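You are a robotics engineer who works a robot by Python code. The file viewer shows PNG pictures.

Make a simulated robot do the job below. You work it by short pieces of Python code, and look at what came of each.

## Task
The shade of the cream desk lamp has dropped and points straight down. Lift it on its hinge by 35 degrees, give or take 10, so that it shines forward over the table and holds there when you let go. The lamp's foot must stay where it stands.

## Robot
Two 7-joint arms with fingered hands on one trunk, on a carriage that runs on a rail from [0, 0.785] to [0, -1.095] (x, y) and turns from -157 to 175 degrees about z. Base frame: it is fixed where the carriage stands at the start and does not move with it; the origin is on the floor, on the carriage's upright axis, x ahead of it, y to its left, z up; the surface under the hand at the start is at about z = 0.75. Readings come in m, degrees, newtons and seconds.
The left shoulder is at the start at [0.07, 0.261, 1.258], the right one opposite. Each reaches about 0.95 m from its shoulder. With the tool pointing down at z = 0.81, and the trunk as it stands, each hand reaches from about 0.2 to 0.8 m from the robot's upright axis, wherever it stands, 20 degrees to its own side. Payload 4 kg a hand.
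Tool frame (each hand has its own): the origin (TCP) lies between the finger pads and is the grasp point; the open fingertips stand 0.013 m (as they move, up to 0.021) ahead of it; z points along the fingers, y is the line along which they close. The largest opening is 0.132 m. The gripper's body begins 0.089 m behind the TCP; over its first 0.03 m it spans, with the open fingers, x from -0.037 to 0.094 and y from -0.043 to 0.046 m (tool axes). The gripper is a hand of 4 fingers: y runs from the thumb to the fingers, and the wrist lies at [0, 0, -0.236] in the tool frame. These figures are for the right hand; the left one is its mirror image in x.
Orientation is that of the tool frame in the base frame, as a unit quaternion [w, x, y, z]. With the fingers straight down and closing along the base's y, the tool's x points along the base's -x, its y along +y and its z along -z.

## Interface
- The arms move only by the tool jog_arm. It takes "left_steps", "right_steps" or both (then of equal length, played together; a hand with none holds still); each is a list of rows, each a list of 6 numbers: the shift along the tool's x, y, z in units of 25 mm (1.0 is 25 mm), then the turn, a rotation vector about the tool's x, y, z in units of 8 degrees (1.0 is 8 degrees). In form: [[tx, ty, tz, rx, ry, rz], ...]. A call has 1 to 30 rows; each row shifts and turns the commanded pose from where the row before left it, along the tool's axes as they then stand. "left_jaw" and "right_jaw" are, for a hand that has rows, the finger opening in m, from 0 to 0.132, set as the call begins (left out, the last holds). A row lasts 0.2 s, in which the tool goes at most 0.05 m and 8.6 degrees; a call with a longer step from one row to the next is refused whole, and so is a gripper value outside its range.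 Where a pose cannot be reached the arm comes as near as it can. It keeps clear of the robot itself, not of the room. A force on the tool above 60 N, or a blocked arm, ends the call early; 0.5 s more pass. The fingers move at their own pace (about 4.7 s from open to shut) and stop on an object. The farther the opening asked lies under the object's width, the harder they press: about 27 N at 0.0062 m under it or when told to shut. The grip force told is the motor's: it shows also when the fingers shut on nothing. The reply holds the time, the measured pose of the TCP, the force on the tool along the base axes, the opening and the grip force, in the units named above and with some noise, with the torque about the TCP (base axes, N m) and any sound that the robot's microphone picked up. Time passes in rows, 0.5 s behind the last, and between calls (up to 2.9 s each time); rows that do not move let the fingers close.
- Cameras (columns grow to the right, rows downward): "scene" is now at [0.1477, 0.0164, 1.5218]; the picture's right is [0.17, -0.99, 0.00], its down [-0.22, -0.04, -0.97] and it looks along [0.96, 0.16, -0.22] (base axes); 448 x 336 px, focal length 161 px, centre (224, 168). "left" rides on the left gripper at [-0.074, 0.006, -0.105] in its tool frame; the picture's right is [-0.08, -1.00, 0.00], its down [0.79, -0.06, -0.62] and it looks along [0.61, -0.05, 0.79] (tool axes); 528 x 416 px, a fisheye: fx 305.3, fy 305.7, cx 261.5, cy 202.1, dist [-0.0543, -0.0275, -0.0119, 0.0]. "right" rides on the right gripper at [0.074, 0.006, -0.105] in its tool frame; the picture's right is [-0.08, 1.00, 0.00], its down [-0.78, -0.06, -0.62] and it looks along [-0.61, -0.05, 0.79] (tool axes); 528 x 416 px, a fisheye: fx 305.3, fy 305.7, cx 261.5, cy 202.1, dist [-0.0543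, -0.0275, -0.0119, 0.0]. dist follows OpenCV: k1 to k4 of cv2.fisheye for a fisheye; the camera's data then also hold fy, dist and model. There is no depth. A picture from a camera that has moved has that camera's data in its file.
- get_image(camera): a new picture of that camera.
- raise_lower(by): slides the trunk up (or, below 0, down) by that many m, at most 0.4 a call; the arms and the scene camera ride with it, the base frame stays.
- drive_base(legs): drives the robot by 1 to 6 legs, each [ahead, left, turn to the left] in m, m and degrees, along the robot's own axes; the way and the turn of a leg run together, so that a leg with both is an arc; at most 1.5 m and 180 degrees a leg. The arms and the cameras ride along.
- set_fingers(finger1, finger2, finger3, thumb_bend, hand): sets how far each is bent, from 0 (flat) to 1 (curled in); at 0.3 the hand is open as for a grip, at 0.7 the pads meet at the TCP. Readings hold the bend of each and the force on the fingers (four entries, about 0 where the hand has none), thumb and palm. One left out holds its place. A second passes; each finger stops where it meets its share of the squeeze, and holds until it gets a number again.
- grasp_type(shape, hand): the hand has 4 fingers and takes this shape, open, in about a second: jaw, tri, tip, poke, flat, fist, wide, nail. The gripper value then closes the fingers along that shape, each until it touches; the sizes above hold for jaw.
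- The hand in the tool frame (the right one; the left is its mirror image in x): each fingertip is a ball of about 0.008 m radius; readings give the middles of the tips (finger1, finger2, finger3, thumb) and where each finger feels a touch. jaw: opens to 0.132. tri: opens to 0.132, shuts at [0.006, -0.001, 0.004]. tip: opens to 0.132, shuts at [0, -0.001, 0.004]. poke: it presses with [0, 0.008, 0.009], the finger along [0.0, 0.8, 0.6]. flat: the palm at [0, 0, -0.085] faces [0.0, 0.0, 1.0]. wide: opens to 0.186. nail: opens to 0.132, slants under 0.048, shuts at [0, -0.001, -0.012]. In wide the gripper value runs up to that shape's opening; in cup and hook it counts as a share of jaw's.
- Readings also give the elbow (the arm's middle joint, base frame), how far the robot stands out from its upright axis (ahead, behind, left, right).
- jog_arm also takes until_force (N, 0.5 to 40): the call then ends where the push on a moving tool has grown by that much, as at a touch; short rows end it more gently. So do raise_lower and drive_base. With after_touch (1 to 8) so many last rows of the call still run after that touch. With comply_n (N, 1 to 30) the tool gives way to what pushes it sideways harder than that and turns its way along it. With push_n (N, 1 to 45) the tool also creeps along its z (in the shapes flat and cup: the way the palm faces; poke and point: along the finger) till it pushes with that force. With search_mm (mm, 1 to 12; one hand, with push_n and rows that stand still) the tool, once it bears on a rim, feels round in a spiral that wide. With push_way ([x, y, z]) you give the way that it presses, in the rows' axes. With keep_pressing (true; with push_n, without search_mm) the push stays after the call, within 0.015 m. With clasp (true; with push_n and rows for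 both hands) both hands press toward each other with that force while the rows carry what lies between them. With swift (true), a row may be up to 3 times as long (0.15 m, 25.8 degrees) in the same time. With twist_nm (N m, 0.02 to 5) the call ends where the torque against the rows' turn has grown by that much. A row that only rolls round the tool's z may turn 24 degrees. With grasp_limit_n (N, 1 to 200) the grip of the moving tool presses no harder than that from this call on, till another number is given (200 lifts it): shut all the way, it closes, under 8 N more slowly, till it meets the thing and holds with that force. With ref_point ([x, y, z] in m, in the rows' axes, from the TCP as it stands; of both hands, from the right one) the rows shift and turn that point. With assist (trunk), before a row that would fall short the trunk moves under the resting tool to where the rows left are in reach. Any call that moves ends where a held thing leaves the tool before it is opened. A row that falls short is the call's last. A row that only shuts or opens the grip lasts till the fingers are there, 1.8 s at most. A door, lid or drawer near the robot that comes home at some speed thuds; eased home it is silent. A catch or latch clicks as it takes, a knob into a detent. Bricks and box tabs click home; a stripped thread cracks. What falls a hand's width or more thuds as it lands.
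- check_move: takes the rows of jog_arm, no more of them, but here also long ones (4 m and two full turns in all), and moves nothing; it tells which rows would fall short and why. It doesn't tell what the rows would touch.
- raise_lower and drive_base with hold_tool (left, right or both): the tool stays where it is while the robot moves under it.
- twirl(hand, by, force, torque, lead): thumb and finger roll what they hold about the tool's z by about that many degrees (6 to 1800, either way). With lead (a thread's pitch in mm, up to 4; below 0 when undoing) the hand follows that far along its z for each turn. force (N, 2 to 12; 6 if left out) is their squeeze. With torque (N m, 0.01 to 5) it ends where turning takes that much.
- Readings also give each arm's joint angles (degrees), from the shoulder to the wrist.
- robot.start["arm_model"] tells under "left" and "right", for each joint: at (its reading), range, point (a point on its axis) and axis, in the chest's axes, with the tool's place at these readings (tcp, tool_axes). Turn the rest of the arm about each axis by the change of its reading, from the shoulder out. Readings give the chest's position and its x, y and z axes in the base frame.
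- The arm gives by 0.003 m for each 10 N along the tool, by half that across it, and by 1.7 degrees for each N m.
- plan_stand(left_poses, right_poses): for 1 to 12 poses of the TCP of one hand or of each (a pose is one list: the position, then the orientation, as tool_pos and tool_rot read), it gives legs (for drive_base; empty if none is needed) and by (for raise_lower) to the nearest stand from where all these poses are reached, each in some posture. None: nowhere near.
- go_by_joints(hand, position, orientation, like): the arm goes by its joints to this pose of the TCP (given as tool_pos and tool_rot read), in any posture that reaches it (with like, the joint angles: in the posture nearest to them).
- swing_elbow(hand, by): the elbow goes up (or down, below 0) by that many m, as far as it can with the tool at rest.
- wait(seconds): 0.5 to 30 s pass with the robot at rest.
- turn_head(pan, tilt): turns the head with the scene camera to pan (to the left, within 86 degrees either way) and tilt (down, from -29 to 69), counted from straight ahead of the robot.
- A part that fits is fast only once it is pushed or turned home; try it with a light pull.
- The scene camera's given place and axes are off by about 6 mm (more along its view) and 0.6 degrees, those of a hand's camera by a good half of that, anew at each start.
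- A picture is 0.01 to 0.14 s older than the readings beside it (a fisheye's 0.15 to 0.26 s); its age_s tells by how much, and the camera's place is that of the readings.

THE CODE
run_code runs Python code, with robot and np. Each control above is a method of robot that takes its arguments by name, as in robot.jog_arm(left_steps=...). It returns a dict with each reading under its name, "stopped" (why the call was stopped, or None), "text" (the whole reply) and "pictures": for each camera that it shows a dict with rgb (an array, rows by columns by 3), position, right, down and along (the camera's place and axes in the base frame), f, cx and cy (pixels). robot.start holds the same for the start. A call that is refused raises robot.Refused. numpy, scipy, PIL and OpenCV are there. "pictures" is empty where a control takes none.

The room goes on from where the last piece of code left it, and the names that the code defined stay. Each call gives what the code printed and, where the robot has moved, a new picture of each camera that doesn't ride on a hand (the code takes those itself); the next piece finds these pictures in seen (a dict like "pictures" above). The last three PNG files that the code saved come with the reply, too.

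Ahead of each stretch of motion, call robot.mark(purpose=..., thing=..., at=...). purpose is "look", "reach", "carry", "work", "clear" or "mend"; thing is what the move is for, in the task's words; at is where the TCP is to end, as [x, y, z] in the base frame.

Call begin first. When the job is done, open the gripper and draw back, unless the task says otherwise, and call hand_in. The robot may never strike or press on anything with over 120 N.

Request:
begin()

```text
The code runs in /workdir/runs/start0.
time: 0.0
left_tool_pos: [0.5158, 0.1659, 1.5013]
left_tool_rot: [0.0, -0.001, 1.0, 0.0]
left_wrist_force: [0.5, -0.8, 0.2]
left_ft_torque: [0.01, -0.02, -0.04]
left_finger_gap: 0.1318
left_grip_force: 0.1
left_shape: jaw
left_bend: [0.3, 0.3, 0.3, 0.3]
left_finger forces: [0.1, 0.0, 0.0, 0.0, 0.0, 0.0]
left_fingertips: [[-0.0234, 0.0738, 0.0049], [-0.0002, 0.074, 0.0044], [0.0233, 0.074, 0.0051], [-0.0001, -0.0764, 0.0042]]
left_joint angles: [152.0, 11.1, -139.8, 45.8, -28.5, 115.2, -69.3]
left_elbow: [0.266, 0.3129, 1.5731]
right_tool_pos: [0.3189, -0.105, 1.4963]
right_tool_rot: [0.0, 0.0, 1.0, 0.0]
right_wrist_force: [0.0, -0.7, 0.1]
right_ft_torque: [0.02, -0.02, -0.04]
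right_finger_gap: 0.1318
right_grip_force: 0.1
right_shape: jaw
right_bend: [0.3, 0.3, 0.3, 0.3]
right_finger forces: [0.1, 0.1, 0.0, 0.1, 0.0, 0.0]
right_fingertips: [[0.0231, 0.0746, 0.0044], [-0.0004, 0.0741, 0.0052], [-0.0223, 0.075, 0.0058], [0.0003, -0.0751, 0.0041]]
right_joint angles: [152.6, 24.2, -98.8, 80.0, -34.3, 115.2, 154.4]
right_elbow: [0.2353, -0.3878, 1.5686]
trunk travel left (down, up): [-0.735, 0.205]
robot x, y, heading: [0.0003, 0.0003, -0.2]
stands out: [0.616, 0.218, 0.995, 1.305]
chest position: [0.0008, -0.0007, 1.2576]
chest axes: [[1.0, 0.0, 0.0], [0.0, 1.0, 0.0], [0.0, 0.0, 1.0]]
head pan, tilt: [9.5, 12.9]
at 0 s; pictures: scene
```

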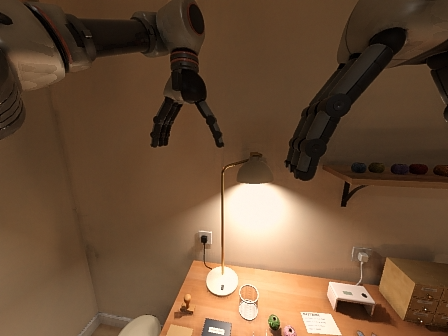

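```python
from PIL import Image
import json
print({k:(v if k not in('pictures','text') else '...') for k,v in robot.start.items()})
def save(p,name,scale=2,crop=None):
    im=Image.fromarray(np.asarray(p['rgb']).astype(np.uint8))
    if crop: im=im.crop(crop)
    im=im.resize((int(im.width*scale),int(im.height*scale)),Image.LANCZOS); im.save(name)
P0={}
for c in ['scene','left','right']:
    r=robot.get_image(camera=c)
    P0[c]=r['pictures'][c]
    print(c,{k:v for k,v in P0[c].items() if k!='rgb'})
save(P0['scene'],'s.png',3);save(P0['left'],'l.png',2);save(P0['right'],'r.png',2)
```

```text
{'stopped': None, 'text': '...', 'time': 0.0, 'left_tool_pos': [0.5158, 0.1659, 1.5013], 'left_tool_rot': [0.0, -0.001, 1.0, 0.0], 'left_wrist_force': [0.5, -0.8, 0.2], 'left_ft_torque': [0.01, -0.02, -0.04], 'left_finger_gap': 0.1318, 'left_grip_force': 0.1, 'left_shape': 'jaw', 'left_bend': [0.3, 0.3, 0.3, 0.3], 'left_finger forces': [0.1, 0.0, 0.0, 0.0, 0.0, 0.0], 'left_fingertips': [[-0.0234, 0.0738, 0.0049], [-0.0002, 0.074, 0.0044], [0.0233, 0.074, 0.0051], [-0.0001, -0.0764, 0.0042]], 'left_joint angles': [152.0, 11.1, -139.8, 45.8, -28.5, 115.2, -69.3], 'left_elbow': [0.266, 0.3129, 1.5731], 'right_tool_pos': [0.3189, -0.105, 1.4963], 'right_tool_rot': [0.0, 0.0, 1.0, 0.0], 'right_wrist_force': [0.0, -0.7, 0.1], 'right_ft_torque': [0.02, -0.02, -0.04], 'right_finger_gap': 0.1318, 'right_grip_force': 0.1, 'right_shape': 'jaw', 'right_bend': [0.3, 0.3, 0.3, 0.3], 'right_finger forces': [0.1, 0.1, 0.0, 0.1, 0.0, 0.0], 'right_fingertips': [[0.0231, 0.0746, 0.0044], [-0.0004, 0.0741, 0.0052], [-0.0223, 0.075, 0.0058], [0.0003, -0.0751, 0.0041]], 'right_joint angles': [152.6, 24.2, -98.8, 80.0, -34.3, 115.2, 154.4], 'right_elbow': [0.2353, -0.3878, 1.5686], 'trunk travel left (down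, up)': [-0.735, 0.205], 'robot x, y, heading': [0.0003, 0.0003, -0.2], 'stands out': [0.616, 0.218, 0.995, 1.305], 'chest position': [0.0008, -0.0007, 1.2576], 'chest axes': [[1.0, 0.0, 0.0], [0.0, 1.0, 0.0], [0.0, 0.0, 1.0]], 'head pan, tilt': [9.5, 12.9], 'pictures': '...', 'arm_model': {'left': {'at': [152.0, 11.08, -139.81, 45.79, -28.54, 115.16, -69.28], 'range': [[-66.0, 170.0], [-23.0, 147.0], [-147.0, 147.0], [2.0, 144.0], [-164.0, 164.0], [-115.0, 115.0], [-172.0, 172.0]], 'point': [[0.07, 0.1879, 0.0], [0.07, 0.261, 0.0], [0.1215, 0.2825, 0.0969], [0.2646, 0.3127, 0.315], [0.3485, 0.2971, 0.385], [0.5157, 0.1646, 0.4806], [0.5158, 0.1646, 0.4256]], 'axis': [[0.0, -1.0, 0.0], [-0.8829, 0.0, 0.4695], [-0.4607, -0.1921, -0.8665], [0.5009, 0.7497, -0.4325], [-0.8465, 0.32, -0.4256], [0.3537, 0.9354, -0.0003], [-0.0003, 0.0004, 1.0]], 'slides': [False, False, False, False, False, False, False], 'tcp': [0.5158, 0.1645, 0.2442], 'tool_axes': [[-1.0, -0.0002, -0.0003], [-0.0002, 1.0, -0.0004], [0.0003, -0.0004, -1.0]]}, 'right': {'at': [152.63, 24.19, -98.84, 79.99, -34.31, 115.16, 154.43], 'range': [[-66.0, 170.0], [-23.0, 147.0], [-147.0, 147.0], [2.0, 144.0], [-164.0, 164.0], [-115.0, 115.0], [-172.0, 172.0]], 'point': [[0.07, -0.188, 0.0], [0.07, -0.2611, 0.0], [0.1169, -0.3069, 0.0905], [0.2364, -0.3855, 0.3109], [0.2888, -0.3167, 0.3793], [0.3182, -0.1054, 0.4748], [0.3182, -0.1053, 0.4198]], 'axis': [[0.0, -1.0, 0.0], [0.8881, 0.0, -0.4597], [0.4194, -0.4098, 0.8101], [-0.8485, 0.1402, 0.5102], [0.3906, 0.8164, 0.4253], [-0.9021, 0.4316, 0.0], [0.0001, 0.0002, -1.0]], 'slides': [False, False, False, False, False, False, False], 'tcp': [0.3182, -0.1053, 0.2385], 'tool_axes': [[-1.0, 0.0, -0.0001], [0.0, 1.0, 0.0002], [0.0001, 0.0002, -1.0]]}}}
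scene {'position': array([0.1477, 0.0164, 1.5218]), 'right': array([ 0.1658, -0.9862,  0.    ]), 'down': array([-0.2198, -0.037 , -0.9749]), 'along': array([ 0.9614,  0.1616, -0.2229]), 'f': 161.1, 'cx': 224.0, 'cy': 168.0, 'age_s': 0.135}
left {'position': array([0.5902, 0.1706, 1.608 ]), 'right': array([ 7.940e-02, -9.969e-01,  1.000e-04]), 'down': array([-0.7843, -0.0625,  0.6172]), 'along': array([-0.6153, -0.0491, -0.7867]), 'f': 305.3, 'cx': 261.5, 'cy': 202.1, 'fy': 305.7, 'dist': array([-0.0543, -0.0275, -0.0119,  0.    ]), 'model': 'fisheye', 'age_s': 0.179}
right {'position': array([ 0.2432, -0.099 ,  1.6017]), 'right': array([7.69e-02, 9.97e-01, 1.00e-04]), 'down': array([ 0.7845, -0.0606,  0.6171]), 'along': array([ 0.6153, -0.0474, -0.7869]), 'f': 305.3, 'cx': 261.5, 'cy': 202.1, 'fy': 305.7, 'dist': array([-0.0543, -0.0275, -0.0119,  0.    ]), 'model': 'fisheye', 'age_s': 0.17}
at 0 s; pictures: s.png, l.png, r.png
```

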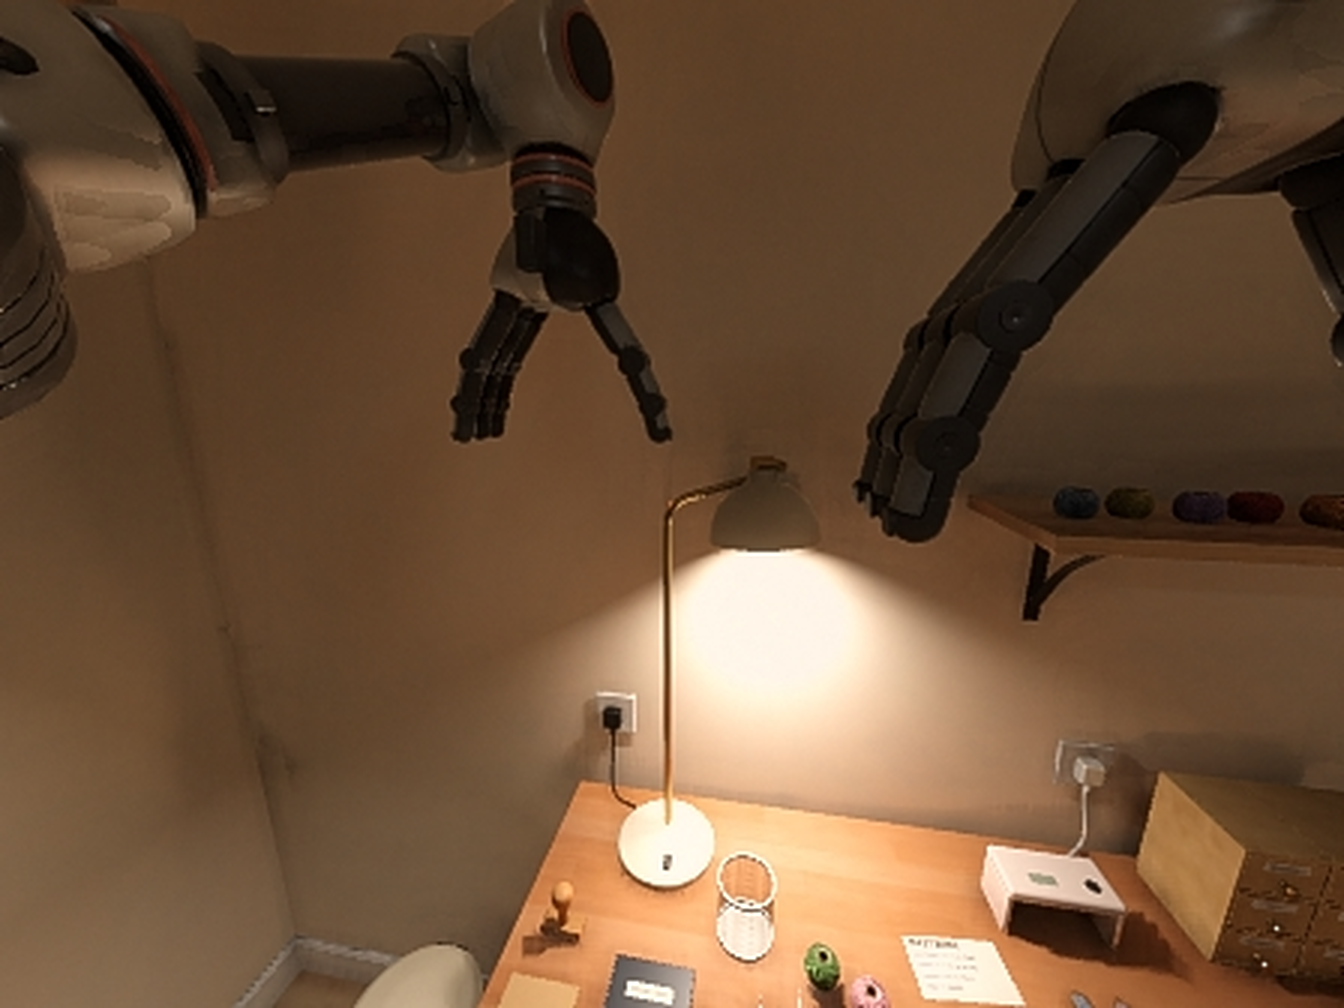

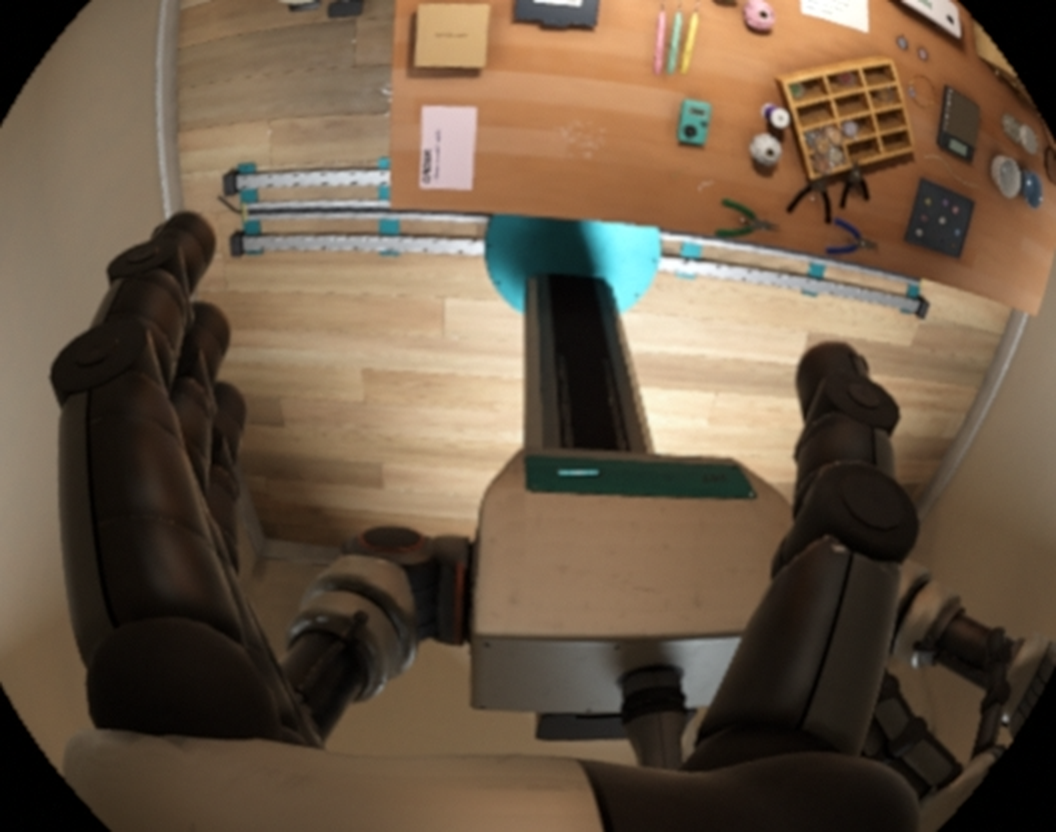

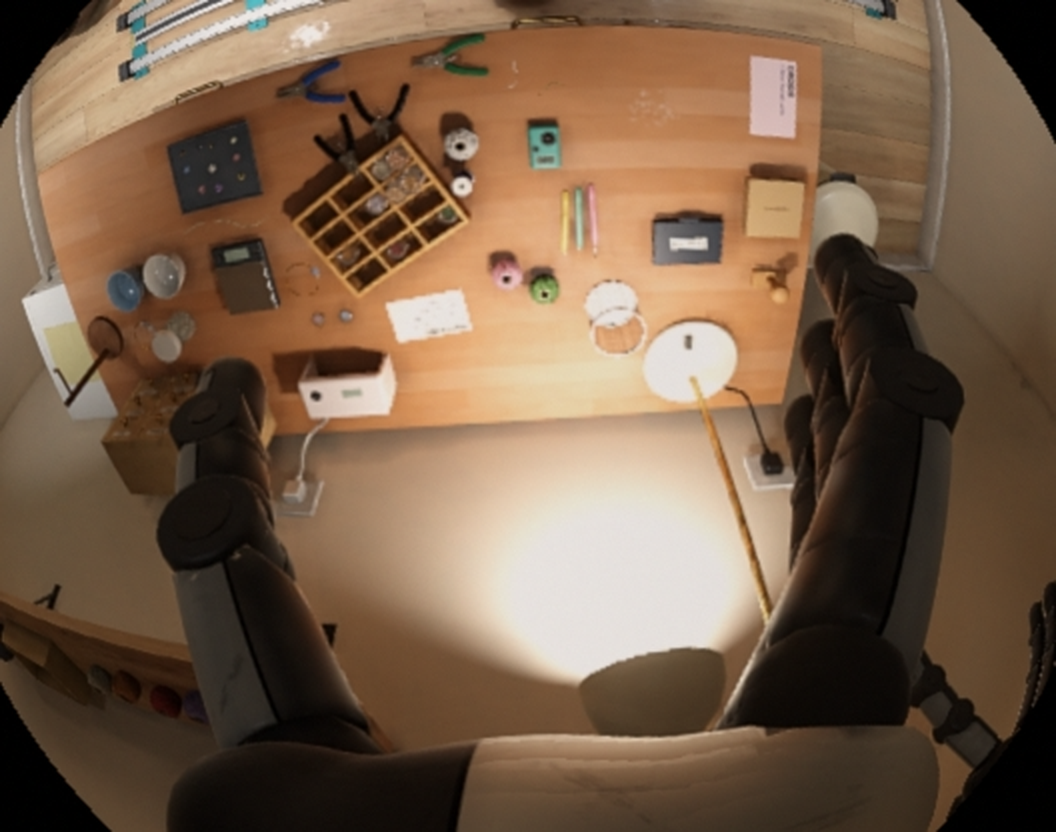

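```python
import cv2
from scipy.spatial.transform import Rotation as R
def avg(cam,n=8):
    ps=[robot.get_image(camera=cam)['pictures'][cam] for _ in range(n)]
    p=dict(ps[-1]); p['rgb']=np.mean([np.asarray(q['rgb'],float) for q in ps],0)
    for k in ['position','right','down','along']: p[k]=np.mean([q[k] for q in ps],0)
    return p
def ray(p,u,v):
    if p.get('model')=='fisheye':
        xd=(u-p['cx'])/p['f']; yd=(v-p['cy'])/p['fy']; td=np.hypot(xd,yd); t=td
        k=p['dist']
        for _ in range(30):
            t=td/(1+k[0]*t**2+k[1]*t**4+k[2]*t**6+k[3]*t**8)
        d=np.array([xd/td*np.sin(t),yd/td*np.sin(t),np.cos(t)])
    else:
        d=np.array([(u-p['cx'])/p['f'],(v-p['cy'])/p['f'],1.])
    d=d[0]*np.array(p['right'])+d[1]*np.array(p['down'])+d[2]*np.array(p['along'])
    return np.array(p['position']),d/np.linalg.norm(d)
def proj(p,X):
    X=np.atleast_2d(X)-p['position']
    x,y,z=X@p['right'],X@p['down'],X@p['along']
    if p.get('model')=='fisheye':
        r=np.hypot(x,y); t=np.arctan2(r,z);k=p['dist']
        td=t*(1+k[0]*t**2+k[1]*t**4+k[2]*t**6+k[3]*t**8)
        return np.c_[p['cx']+p['f']*td*x/r,p['cy']+p['fy']*td*y/r]
    return np.c_[p['cx']+p['f']*x/z,p['cy']+p['f']*y/z]
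def tri(rs):
    A=np.zeros((3,3));b=np.zeros(3)
    for o,d in rs:
        M=np.eye(3)-np.outer(d,d);A+=M;b+=M@o
    X=np.linalg.solve(A,b)
    return X,[round(float(np.linalg.norm(np.cross(X-o,d))),4) for o,d in rs]
def onz(p,u,v,z):
    o,d=ray(p,u,v); return o+d*(z-o[2])/d[2]
def save(p,name,scale=2,crop=None,gamma=1.0):
    a=np.asarray(p['rgb'],float); a=255*(a/255)**gamma
    im=Image.fromarray(a.clip(0,255).astype(np.uint8))
    if crop: im=im.crop(crop)
    im=im.resize((int(im.width*scale),int(im.height*scale)),Image.BICUBIC); im.save(name); return im
S0=avg('scene');R0=avg('right')
save(S0,'s1.png',14,(210,140,290,200),0.6)
save(S0,'s2.png',10,(180,220,280,330),1)
save(R0,'r1.png',5,(260,130,420,380),0.8)
print(robot.wait.__doc__)
```

```text
None
at 0 s; pictures: s1.png, s2.png, r1.png
```

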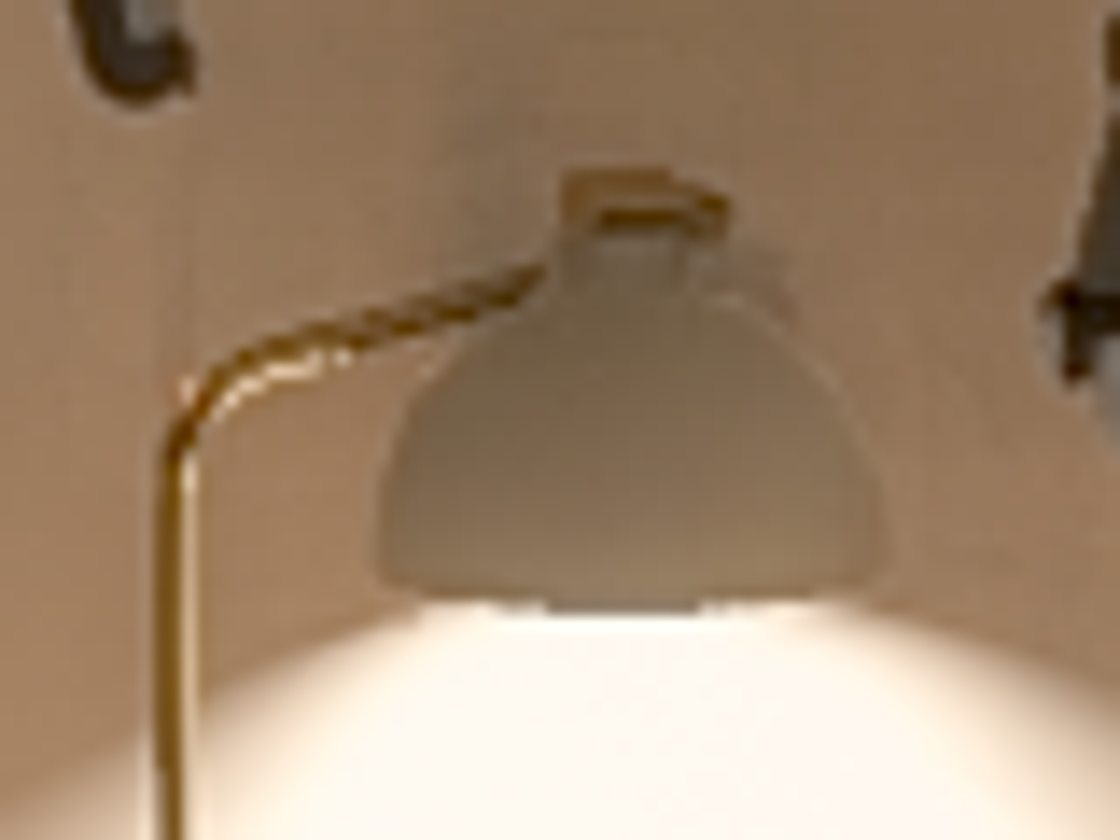

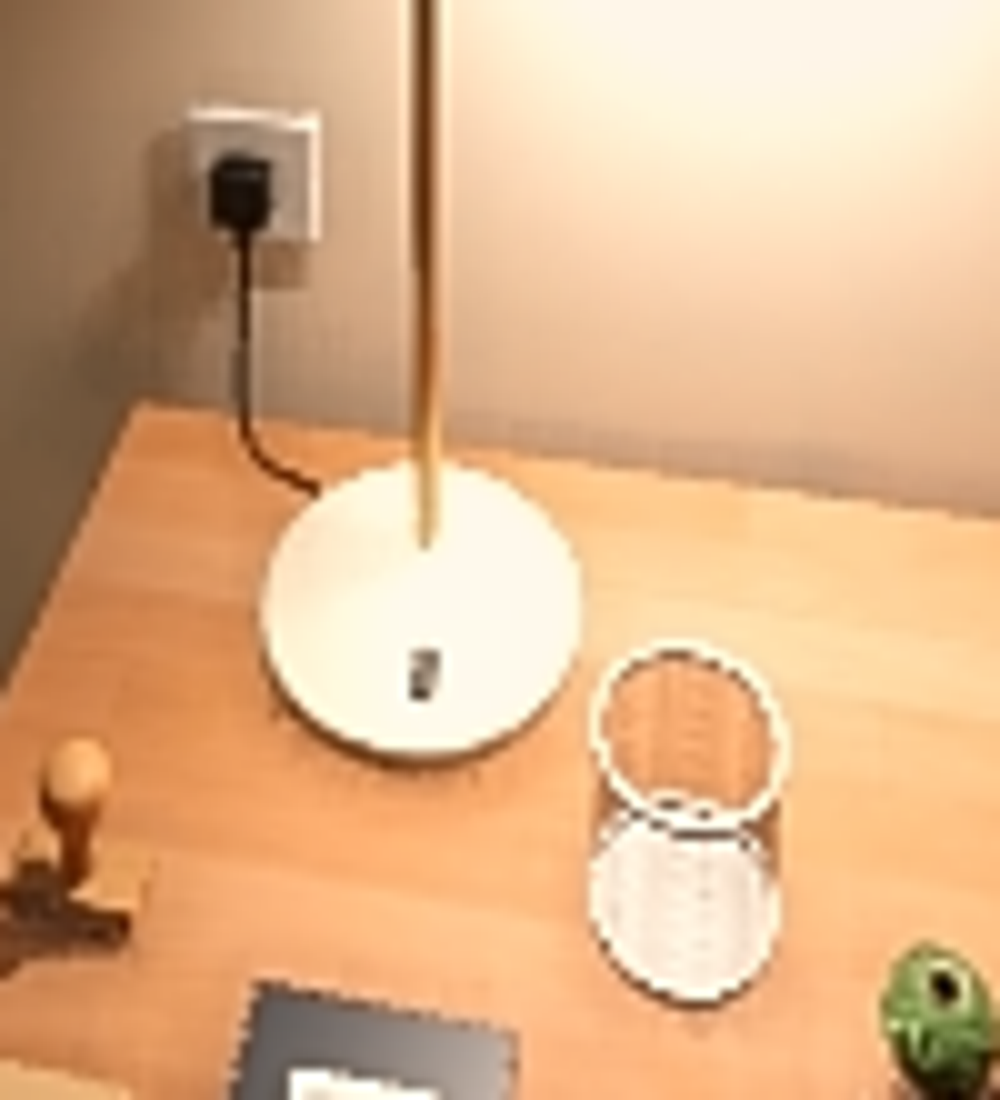

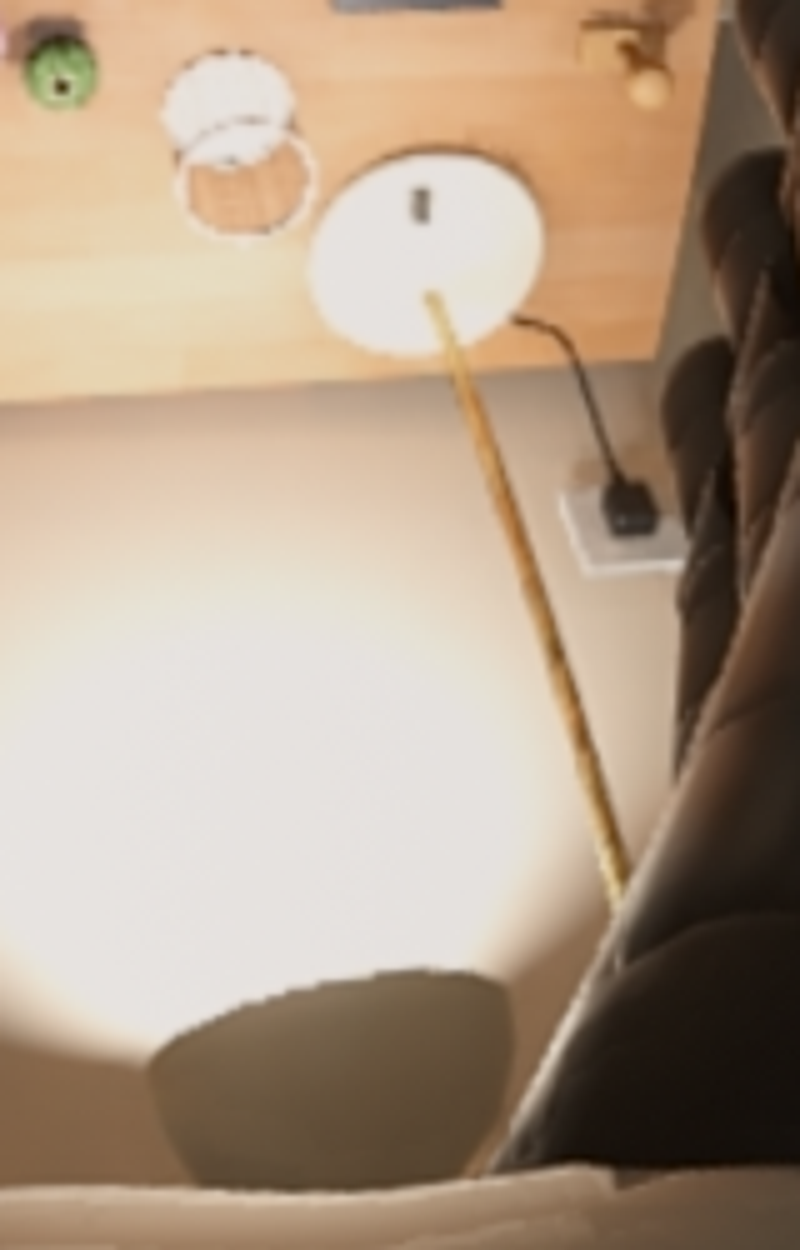

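```python
s1=lambda x,y:(210+x/14,140+y/14)
s2=lambda x,y:(180+x/10,220+y/10)
r1=lambda x,y:(260+x/5-.5,130+y/5-.5)
np.set_printoptions(precision=4,suppress=True)
for n,a,b in [('stem base',s2(427,545),r1(432,295)),('switch',s2(425,675),r1(421,205)),('plug',s2(240,190),r1(630,510)),('corner',s2(137,402),r1(655,357)),('stamp',s2(77,770),r1(650,87)),('green',s2(945,987),r1(62,88)),
  ('rimL',s1(377,565),r1(510,995)),('rimR',s1(890,565),r1(150,1068))]:
    print(n,tri([ray(S0,*a),ray(R0,*b)]), onz(S0,*a,.77),onz(R0,*b,.77))
for x,y in [(260,610),(583,610),(420,755),(420,462)]: print(onz(S0,*s2(x,y),.77))
```

```text
stem base (array([0.8528, 0.1431, 0.773 ]), [0.0018, 0.0018]) [0.8539 0.1422 0.77  ] [0.8566 0.1456 0.77  ]
switch (array([0.7817, 0.131 , 0.77  ]), [0.0009, 0.0009]) [0.7809 0.1303 0.77  ] [0.7824 0.1317 0.77  ]
plug (array([0.9513, 0.2713, 0.9004]), [0.0, 0.0]) [1.12   0.3248 0.77  ] [1.0829 0.3401 0.77  ]
corner (array([0.9335, 0.3349, 0.7591]), [0.0002, 0.0002]) [0.9222 0.3302 0.77  ] [0.9248 0.3295 0.77  ]
stamp (array([0.6694, 0.2631, 0.8214]), [0.0005, 0.0005]) [0.7081 0.2817 0.77  ] [0.6971 0.2865 0.77  ]
green (array([ 0.6751, -0.1016,  0.7822]), [0.0011, 0.0011]) [ 0.6828 -0.1043  0.77  ] [ 0.6824 -0.1008  0.77  ]
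rimL (array([0.8402, 0.0741, 1.3068]), [0.0002, 0.0002]) [2.5668 0.2175 0.77  ] [1.9279 0.3899 0.77  ]
rimR (array([ 0.8724, -0.087 ,  1.3072]), [0.0027, 0.0027]) [ 2.662 -0.349  0.77 ] [ 2.0333 -0.0598  0.77  ]
[0.8016 0.2202 0.77  ]
[0.8292 0.0563 0.77  ]
[0.7414 0.1257 0.77  ]
[0.907  0.1556 0.77  ]
at 0 s; pictures: none, as the robot has not moved
```

```python
from scipy.spatial.transform import Slerp
def q2R(q): return R.from_quat([q[1],q[2],q[3],q[0]])
def R2q(r):
    q=r.as_quat(); return [float(q[3]),float(q[0]),float(q[1]),float(q[2])]
def frame(z,x):
    z=np.array(z,float);z/=np.linalg.norm(z);x=np.array(x,float);x-=z*(x@z);x/=np.linalg.norm(x)
    return R.from_matrix(np.c_[x,np.cross(z,x),z])
last=robot.start
def pose(h,r=None):
    r=r or last
    return np.array(r[h+'_tool_pos']),q2R(r[h+'_tool_rot'])
def rows_from(p0,r0,poses):
    rows=[]
    for p,r in poses:
        t=r0.inv().apply(np.array(p)-p0)/0.025; w=np.degrees((r0.inv()*r).as_rotvec())/8
        rows.append([float(x) for x in np.r_[t,w]]); p0,r0=np.array(p),r
    return rows
def interp(p0,r0,p1,r1,n,ease=False):
    sl=Slerp([0,1],R.concatenate([r0,r1]))
    ts=np.arange(1,n+1)/n
    if ease: ts=0.5*ts+0.5*(0.5-0.5*np.cos(np.pi*ts))
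    return [(p0+(np.array(p1)-p0)*t,sl(min(t,1))) for t in ts]
def show(r,hs=('left','right')):
    print('t',r['time'],'stopped',r['stopped'],'chest',r.get('chest position'))
    for h in hs:
        print(h,{k[len(h)+1:]:v for k,v in r.items() if k.startswith(h+'_')})
    for k in r:
        if 'sound' in k or 'heard' in k: print(k,r[k])
yaw=np.radians(-20)
RL=frame([np.cos(yaw),np.sin(yaw),0],[0,0,-1])
p0,r0=pose('left')
pl1=np.array([0.69,0.195,1.43])
path=interp(p0,r0,pl1,RL,15,True)
rowsL=rows_from(p0,r0,path)
print(np.abs(np.linalg.norm(np.array(rowsL)[:,3:],axis=1)).max()*8)
print(robot.check_move(left_steps=rows_from(p0,r0,path+[([0.77,0.173,1.17],RL),([0.853,0.143,1.17],RL)]))['text'])
```

```text
7.853371172591994
every row is in reach
left fingertips at the last pose, as now bent (base frame): [[0.883, 0.209, 1.194], [0.883, 0.209, 1.171], [0.883, 0.209, 1.148], [0.831, 0.068, 1.171]]
at 0 s; pictures: scene
```

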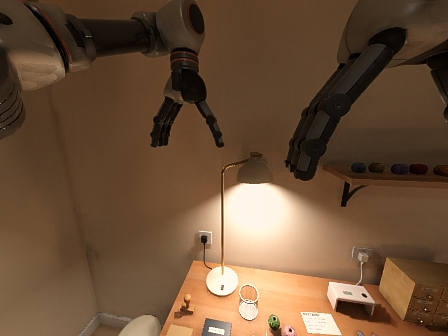

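```python
robot.mark(purpose="reach",thing="the lamp's stem, to steady the foot",at=[float(x) for x in pl1])
last=robot.jog_arm(left_steps=rowsL,left_jaw=0.10)
show(last)
L1=avg('left',6)
save(L1,'l.png',2,None,0.7)
```

```text
t 3.5 stopped None chest [0.0011, -0.0006, 1.2579]
left {'tool_pos': [0.6903, 0.1936, 1.4327], 'tool_rot': [0.696, 0.121, 0.697, -0.123], 'wrist_force': [0.3, 0.2, -0.9], 'ft_torque': [-0.01, 0.02, -0.01], 'finger_gap': 0.0995, 'grip_force': 0.0, 'shape': 'jaw', 'bend': [0.4, 0.4, 0.4, 0.4], 'finger forces': [0.1, 0.0, 0.1, 0.0, 0.0, 0.0], 'fingertips': [[-0.0229, 0.0574, 0.0063], [0.0002, 0.0584, 0.0049], [0.0228, 0.0582, 0.0053], [0.0002, -0.0597, 0.0042]], 'joint angles': [137.6, 50.7, -112.5, 107.3, -137.4, 33.2, -12.5], 'elbow': [0.2528, 0.5293, 1.4409]}
right {'tool_pos': [0.3193, -0.105, 1.4962], 'tool_rot': [0.0, 0.0, 1.0, 0.0], 'wrist_force': [0.5, 0.1, 0.4], 'ft_torque': [0.0, -0.02, 0.0], 'finger_gap': 0.1318, 'grip_force': 0.0, 'shape': 'jaw', 'bend': [0.3, 0.3, 0.3, 0.3], 'finger forces': [0.1, 0.0, 0.0, 0.1, 0.0, 0.0], 'fingertips': [[0.0231, 0.0746, 0.0044], [-0.0004, 0.0741, 0.0052], [-0.0223, 0.075, 0.0058], [0.0003, -0.0751, 0.0041]], 'joint angles': [152.6, 24.2, -98.8, 80.0, -34.3, 115.1, 154.4], 'elbow': [0.2349, -0.3837, 1.5679]}
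at 4 s; pictures: scene, l.png
```

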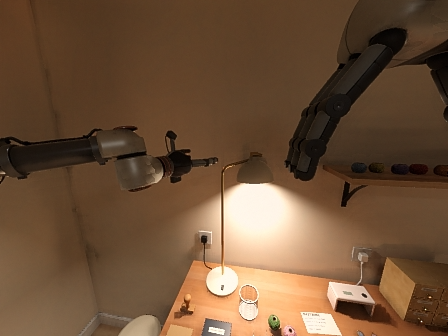

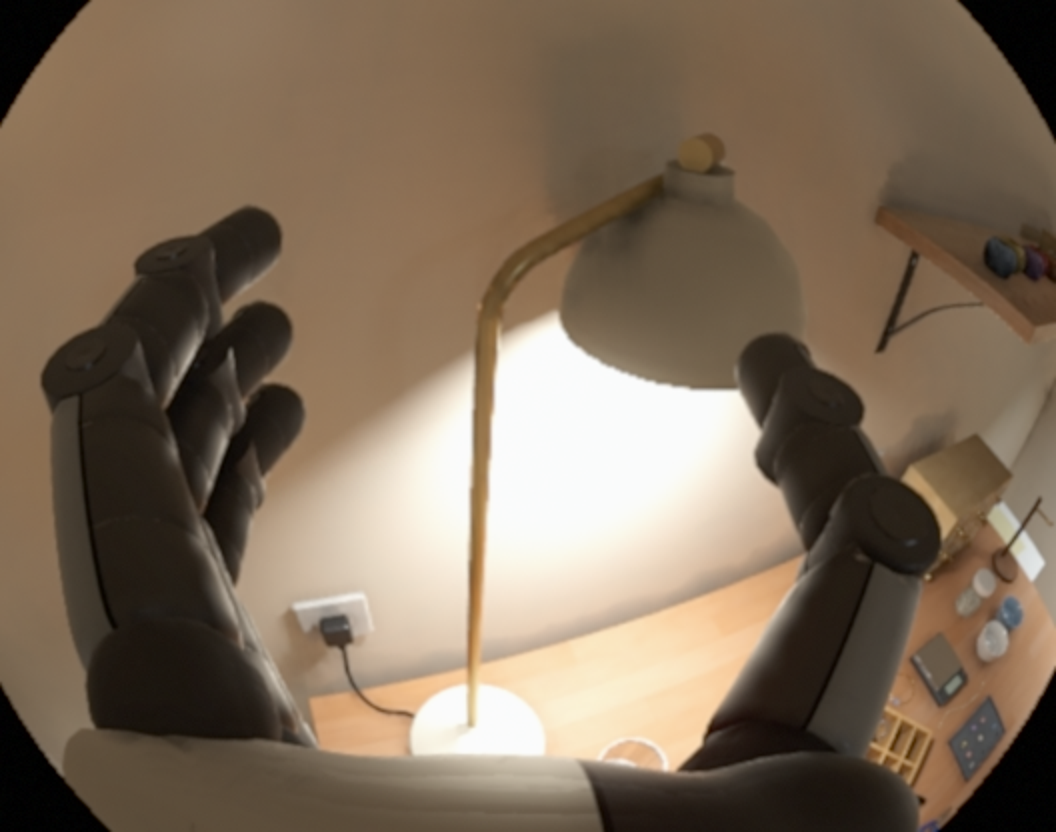

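```python
L1=avg('left',16)
save(L1,'l1.png',16,(315,55,385,115),0.6)
save(L1,'l2.png',5,(225,50,425,210),0.7)
S1=avg('scene',16)
a=S1['rgb'][146:166,243:269]; a=(a-a.min((0,1)))/(a.max((0,1))-a.min((0,1)))*255
Image.fromarray(a.astype(np.uint8)).resize((26*36,20*36),Image.NEAREST).save('s1.png')
print({k:v for k,v in L1.items() if k!='rgb'})
print(tri([ray(L1,701/2,152/2),ray(S1,*s1(640,200))]))
print(tri([ray(L1,471/2,725/2),ray(S1,*s2(427,545)),ray(R0,*r1(432,295))]))
```

```text
{'position': array([0.5936, 0.2356, 1.5072]), 'right': array([-0.3424, -0.9363,  0.0788]), 'down': array([-0.6011,  0.1538, -0.7842]), 'along': array([ 0.7221, -0.3159, -0.6155]), 'f': 305.3, 'cx': 261.5, 'cy': 202.1, 'fy': 305.7, 'dist': array([-0.0543, -0.0275, -0.0119,  0.    ]), 'model': 'fisheye', 'age_s': 0.184}
(array([ 0.9043, -0.0062,  1.4222]), [0.0049, 0.0049])
(array([0.8643, 0.1453, 0.7609]), [0.0026, 0.0019, 0.0032])
at 4 s; pictures: l1.png, l2.png, s1.png
```

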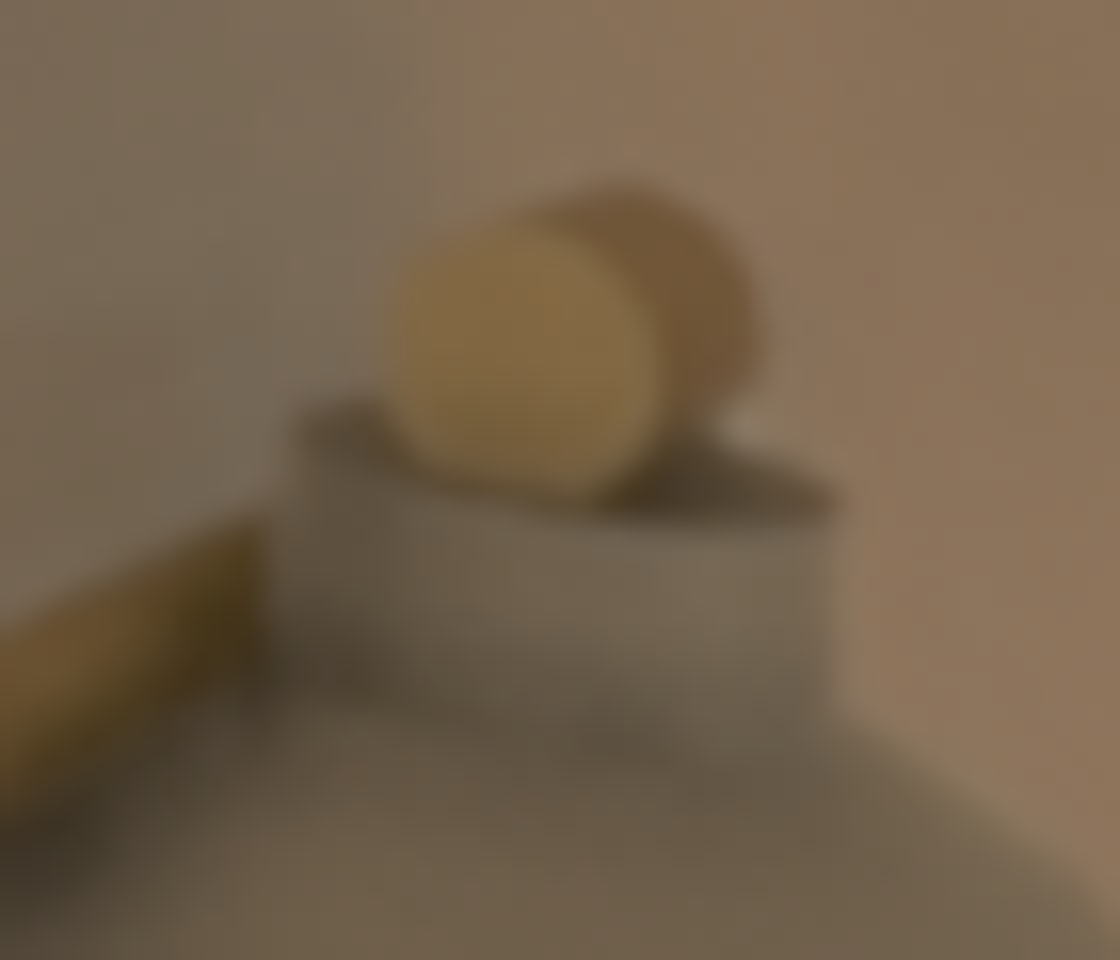

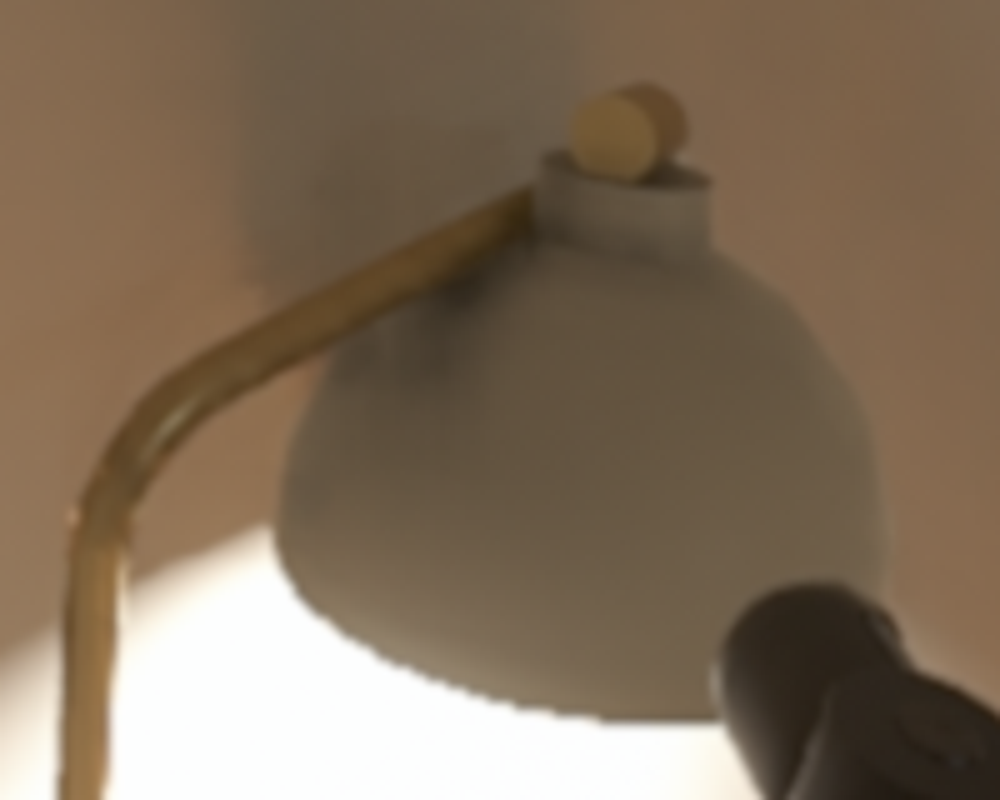

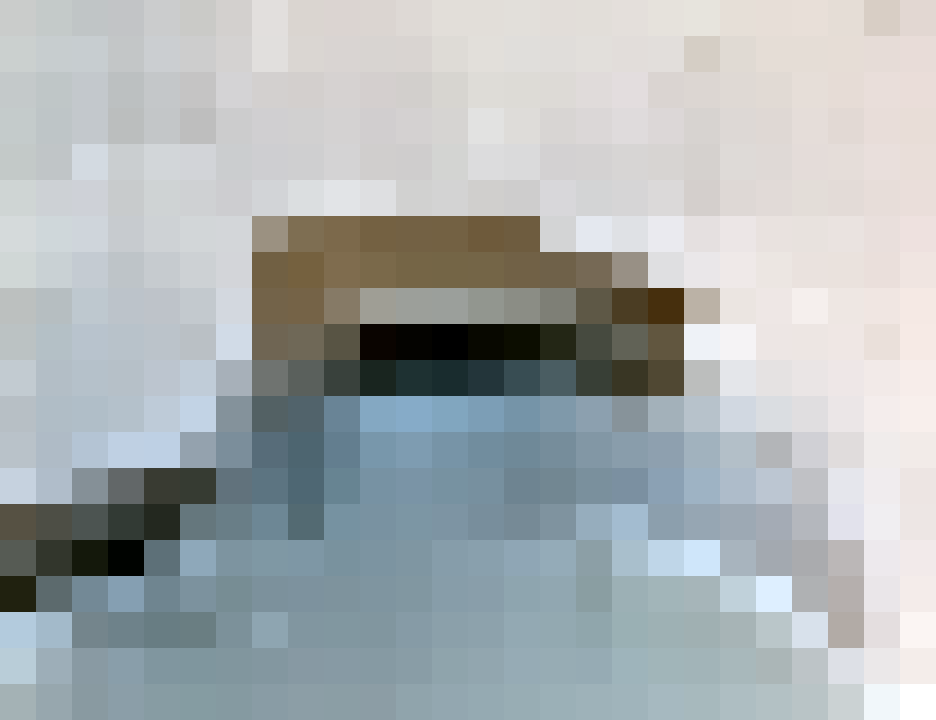

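```python
def virt(p,target,f,w,h,level=False):
    a=np.array(target)-p['position'];a/=np.linalg.norm(a)
    rt=np.cross(a,[0,0,1]);rt/=np.linalg.norm(rt);dn=np.cross(a,rt)
    u,v=np.meshgrid(np.arange(w),np.arange(h))
    D=((u-w/2)/f)[...,None]*rt+((v-h/2)/f)[...,None]*dn+a
    uv=proj(p,D.reshape(-1,3)+p['position']).reshape(h,w,2).astype(np.float32)
    if p.get('model')!='fisheye': uv-=0.5
    img=cv2.remap(np.asarray(p['rgb'],np.float32),uv[...,0],uv[...,1],cv2.INTER_CUBIC).clip(0,255)
    return dict(rgb=img,position=p['position'],right=rt,down=dn,along=a,f=f,cx=w/2,cy=h/2)
T=[0.89,0.0,1.37]
VL=virt(L1,T,1500,1100,800);VS=virt(S1,T,2800,1100,800);VR=virt(R0,T,2600,1100,800)
save(VL,'vl.png',1,None,.6);save(VS,'vs.png',1,None,.6);save(VR,'vr.png',1,None,.6)
```

```text
at 4 s; pictures: vl.png, vs.png, vr.png
```

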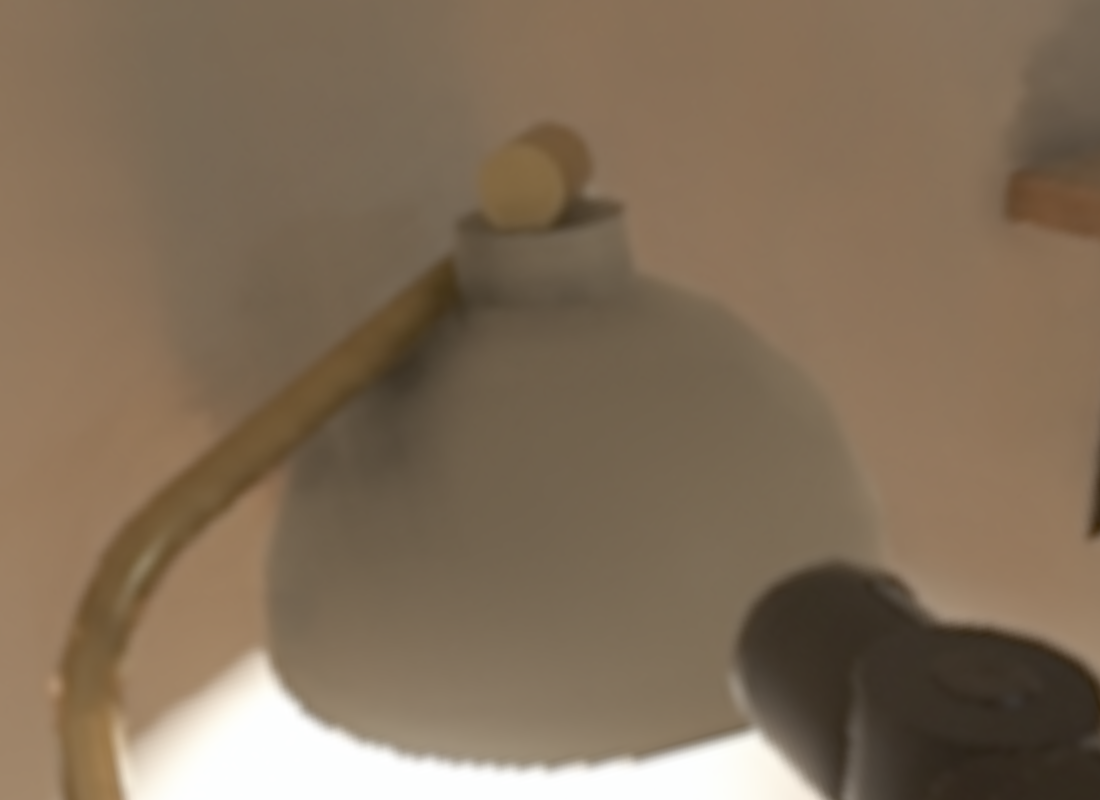

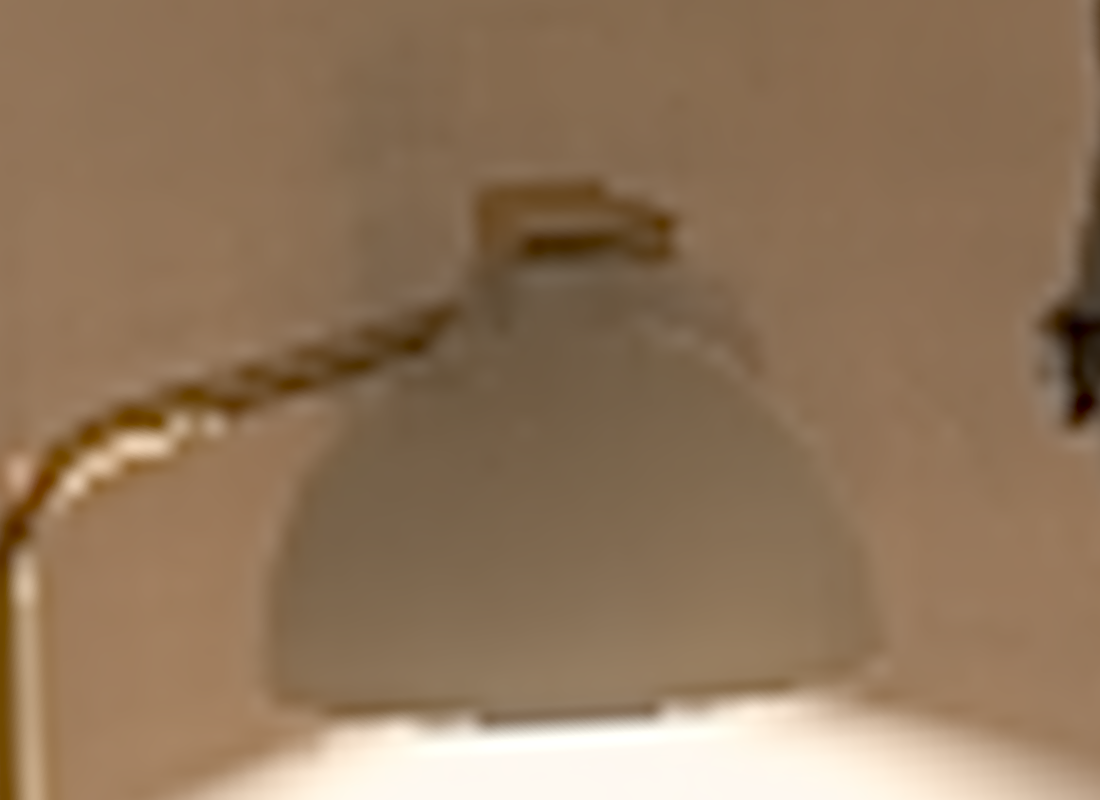

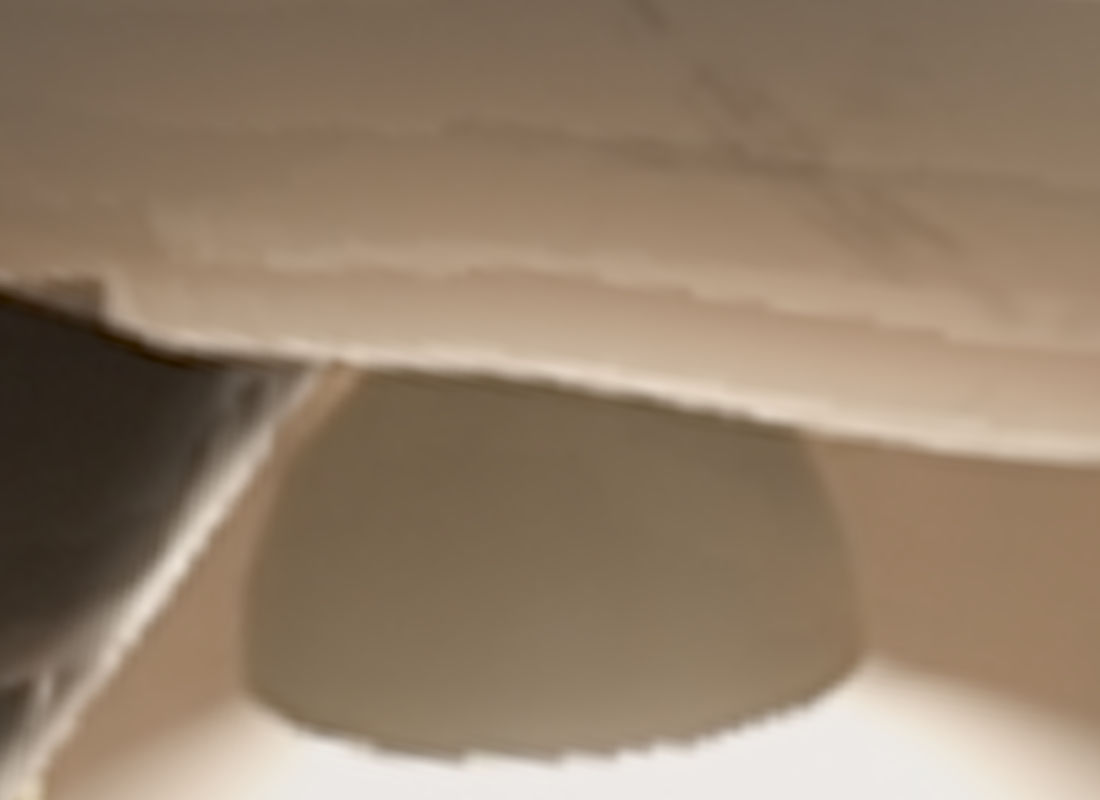

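```python
from scipy.optimize import least_squares
from scipy.ndimage import map_coordinates, gaussian_filter
print('shelf back',tri([ray(L1,880/2,207/2),ray(S0,968/3,497/3)]))
print('shelf front',tri([ray(L1,1035/2,328/2),ray(S0,1060/3,538/3)]))
print('socket TR',tri([ray(L1,364/2,593/2),ray(S0,*s2(320,112)),ray(R0,*r1(585,575))]))
def pert(p,d):
    q=dict(p);r=R.from_rotvec(d[3:]);q['position']=p['position']+d[:3]
    for k in('right','down','along'): q[k]=r.apply(p[k])
    return q
def circ(c,n,r,N=240):
    n=n/np.linalg.norm(n);a=np.cross(n,[0.3,0.2,0.9] if abs(n[2])<.5 else [1,0,0]);a/=np.linalg.norm(a);b=np.cross(n,a)
    t=np.linspace(0,2*np.pi,N+1);return c+r*(np.cos(t)[:,None]*a+np.sin(t)[:,None]*b)
def dpoly(P,pts):
    pts=np.array(pts,float);A=P[:-1];B=P[1:];E=B-A
    W=pts[:,None]-A[None];t=((W*E).sum(-1)/((E*E).sum(-1)+1e-12)).clip(0,1)
    Dv=W-t[...,None]*E;d=np.linalg.norm(Dv,axis=-1);i=d.argmin(1);k=np.arange(len(pts))
    s=np.sign(E[i,0]*Dv[k,i,1]-E[i,1]*Dv[k,i,0]);return d[k,i]*s
VB=virt(L1,[0.9043,-0.0062,1.42],5000,900,700)
a=VB['rgb'];a=(a-a.min((0,1)))/(a.max((0,1))-a.min((0,1)))*255
Image.fromarray(a.astype(np.uint8)).save('vb.png')
# stem centre lines from the blue channel
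def stem_pts(p,zs,x=0.86,y=0.144,hw=12):
    out=[];B=np.asarray(p['rgb'],float)[...,2];off=0 if p.get('model')=='fisheye' else .5
    for z in zs:
        u,v=proj(p,[x,y,z])[0];v=int(round(v));u=int(round(u))
        s=B[v,u-hw:u+hw+1];bg=np.linspace(s[:2].mean(),s[-2:].mean(),len(s));w=(bg-s).clip(0);w=(w/(0.7*w.max())).clip(0,1);w[w<.25]=0
        out.append((u-hw+(w*np.arange(len(s))).sum()/w.sum()+off,v+off,w.sum()))
    return np.array(out)
stL=stem_pts(L1,np.arange(.82,1.28,.06),hw=14);stS=stem_pts(S1,np.arange(.82,1.28,.06),hw=6);stR=stem_pts(R0,np.arange(.82,1.2,.06),hw=9)
print(stL,stS,stR)
```

```text
shelf back (array([ 0.9739, -0.3267,  1.3682]), [0.0082, 0.0082])
shelf front (array([ 0.7393, -0.3311,  1.3675]), [0.0054, 0.0054])
socket TR (array([0.9884, 0.2336, 0.9295]), [0.0034, 0.0029, 0.006])
[[235.4041 357.       4.961 ]
 [235.4385 347.       5.2857]
 [235.2202 336.       4.5868]
 [236.2067 322.       6.2603]
 [236.8555 306.       7.413 ]
 [237.7216 285.       8.0221]
 [238.5255 261.       8.5423]
 [239.9641 230.       9.4761]] [[222.5    266.5      1.    ]
 [222.4982 256.5      2.2963]
 [222.6328 246.5      2.2186]
 [222.3997 236.5      2.4984]
 [222.4524 226.5      2.436 ]
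 [222.4078 215.5      2.449 ]
 [222.3546 203.5      2.3866]
 [222.     192.5      2.    ]] [[349.2219 198.       2.4551]
 [353.5981 210.       5.2426]
 [357.9138 222.       4.8566]
 [362.7149 236.       4.6405]
 [367.5414 251.       5.0114]
 [372.5681 267.       5.0234]
 [377.9426 285.       4.7671]]
at 4 s; pictures: vb.png
```

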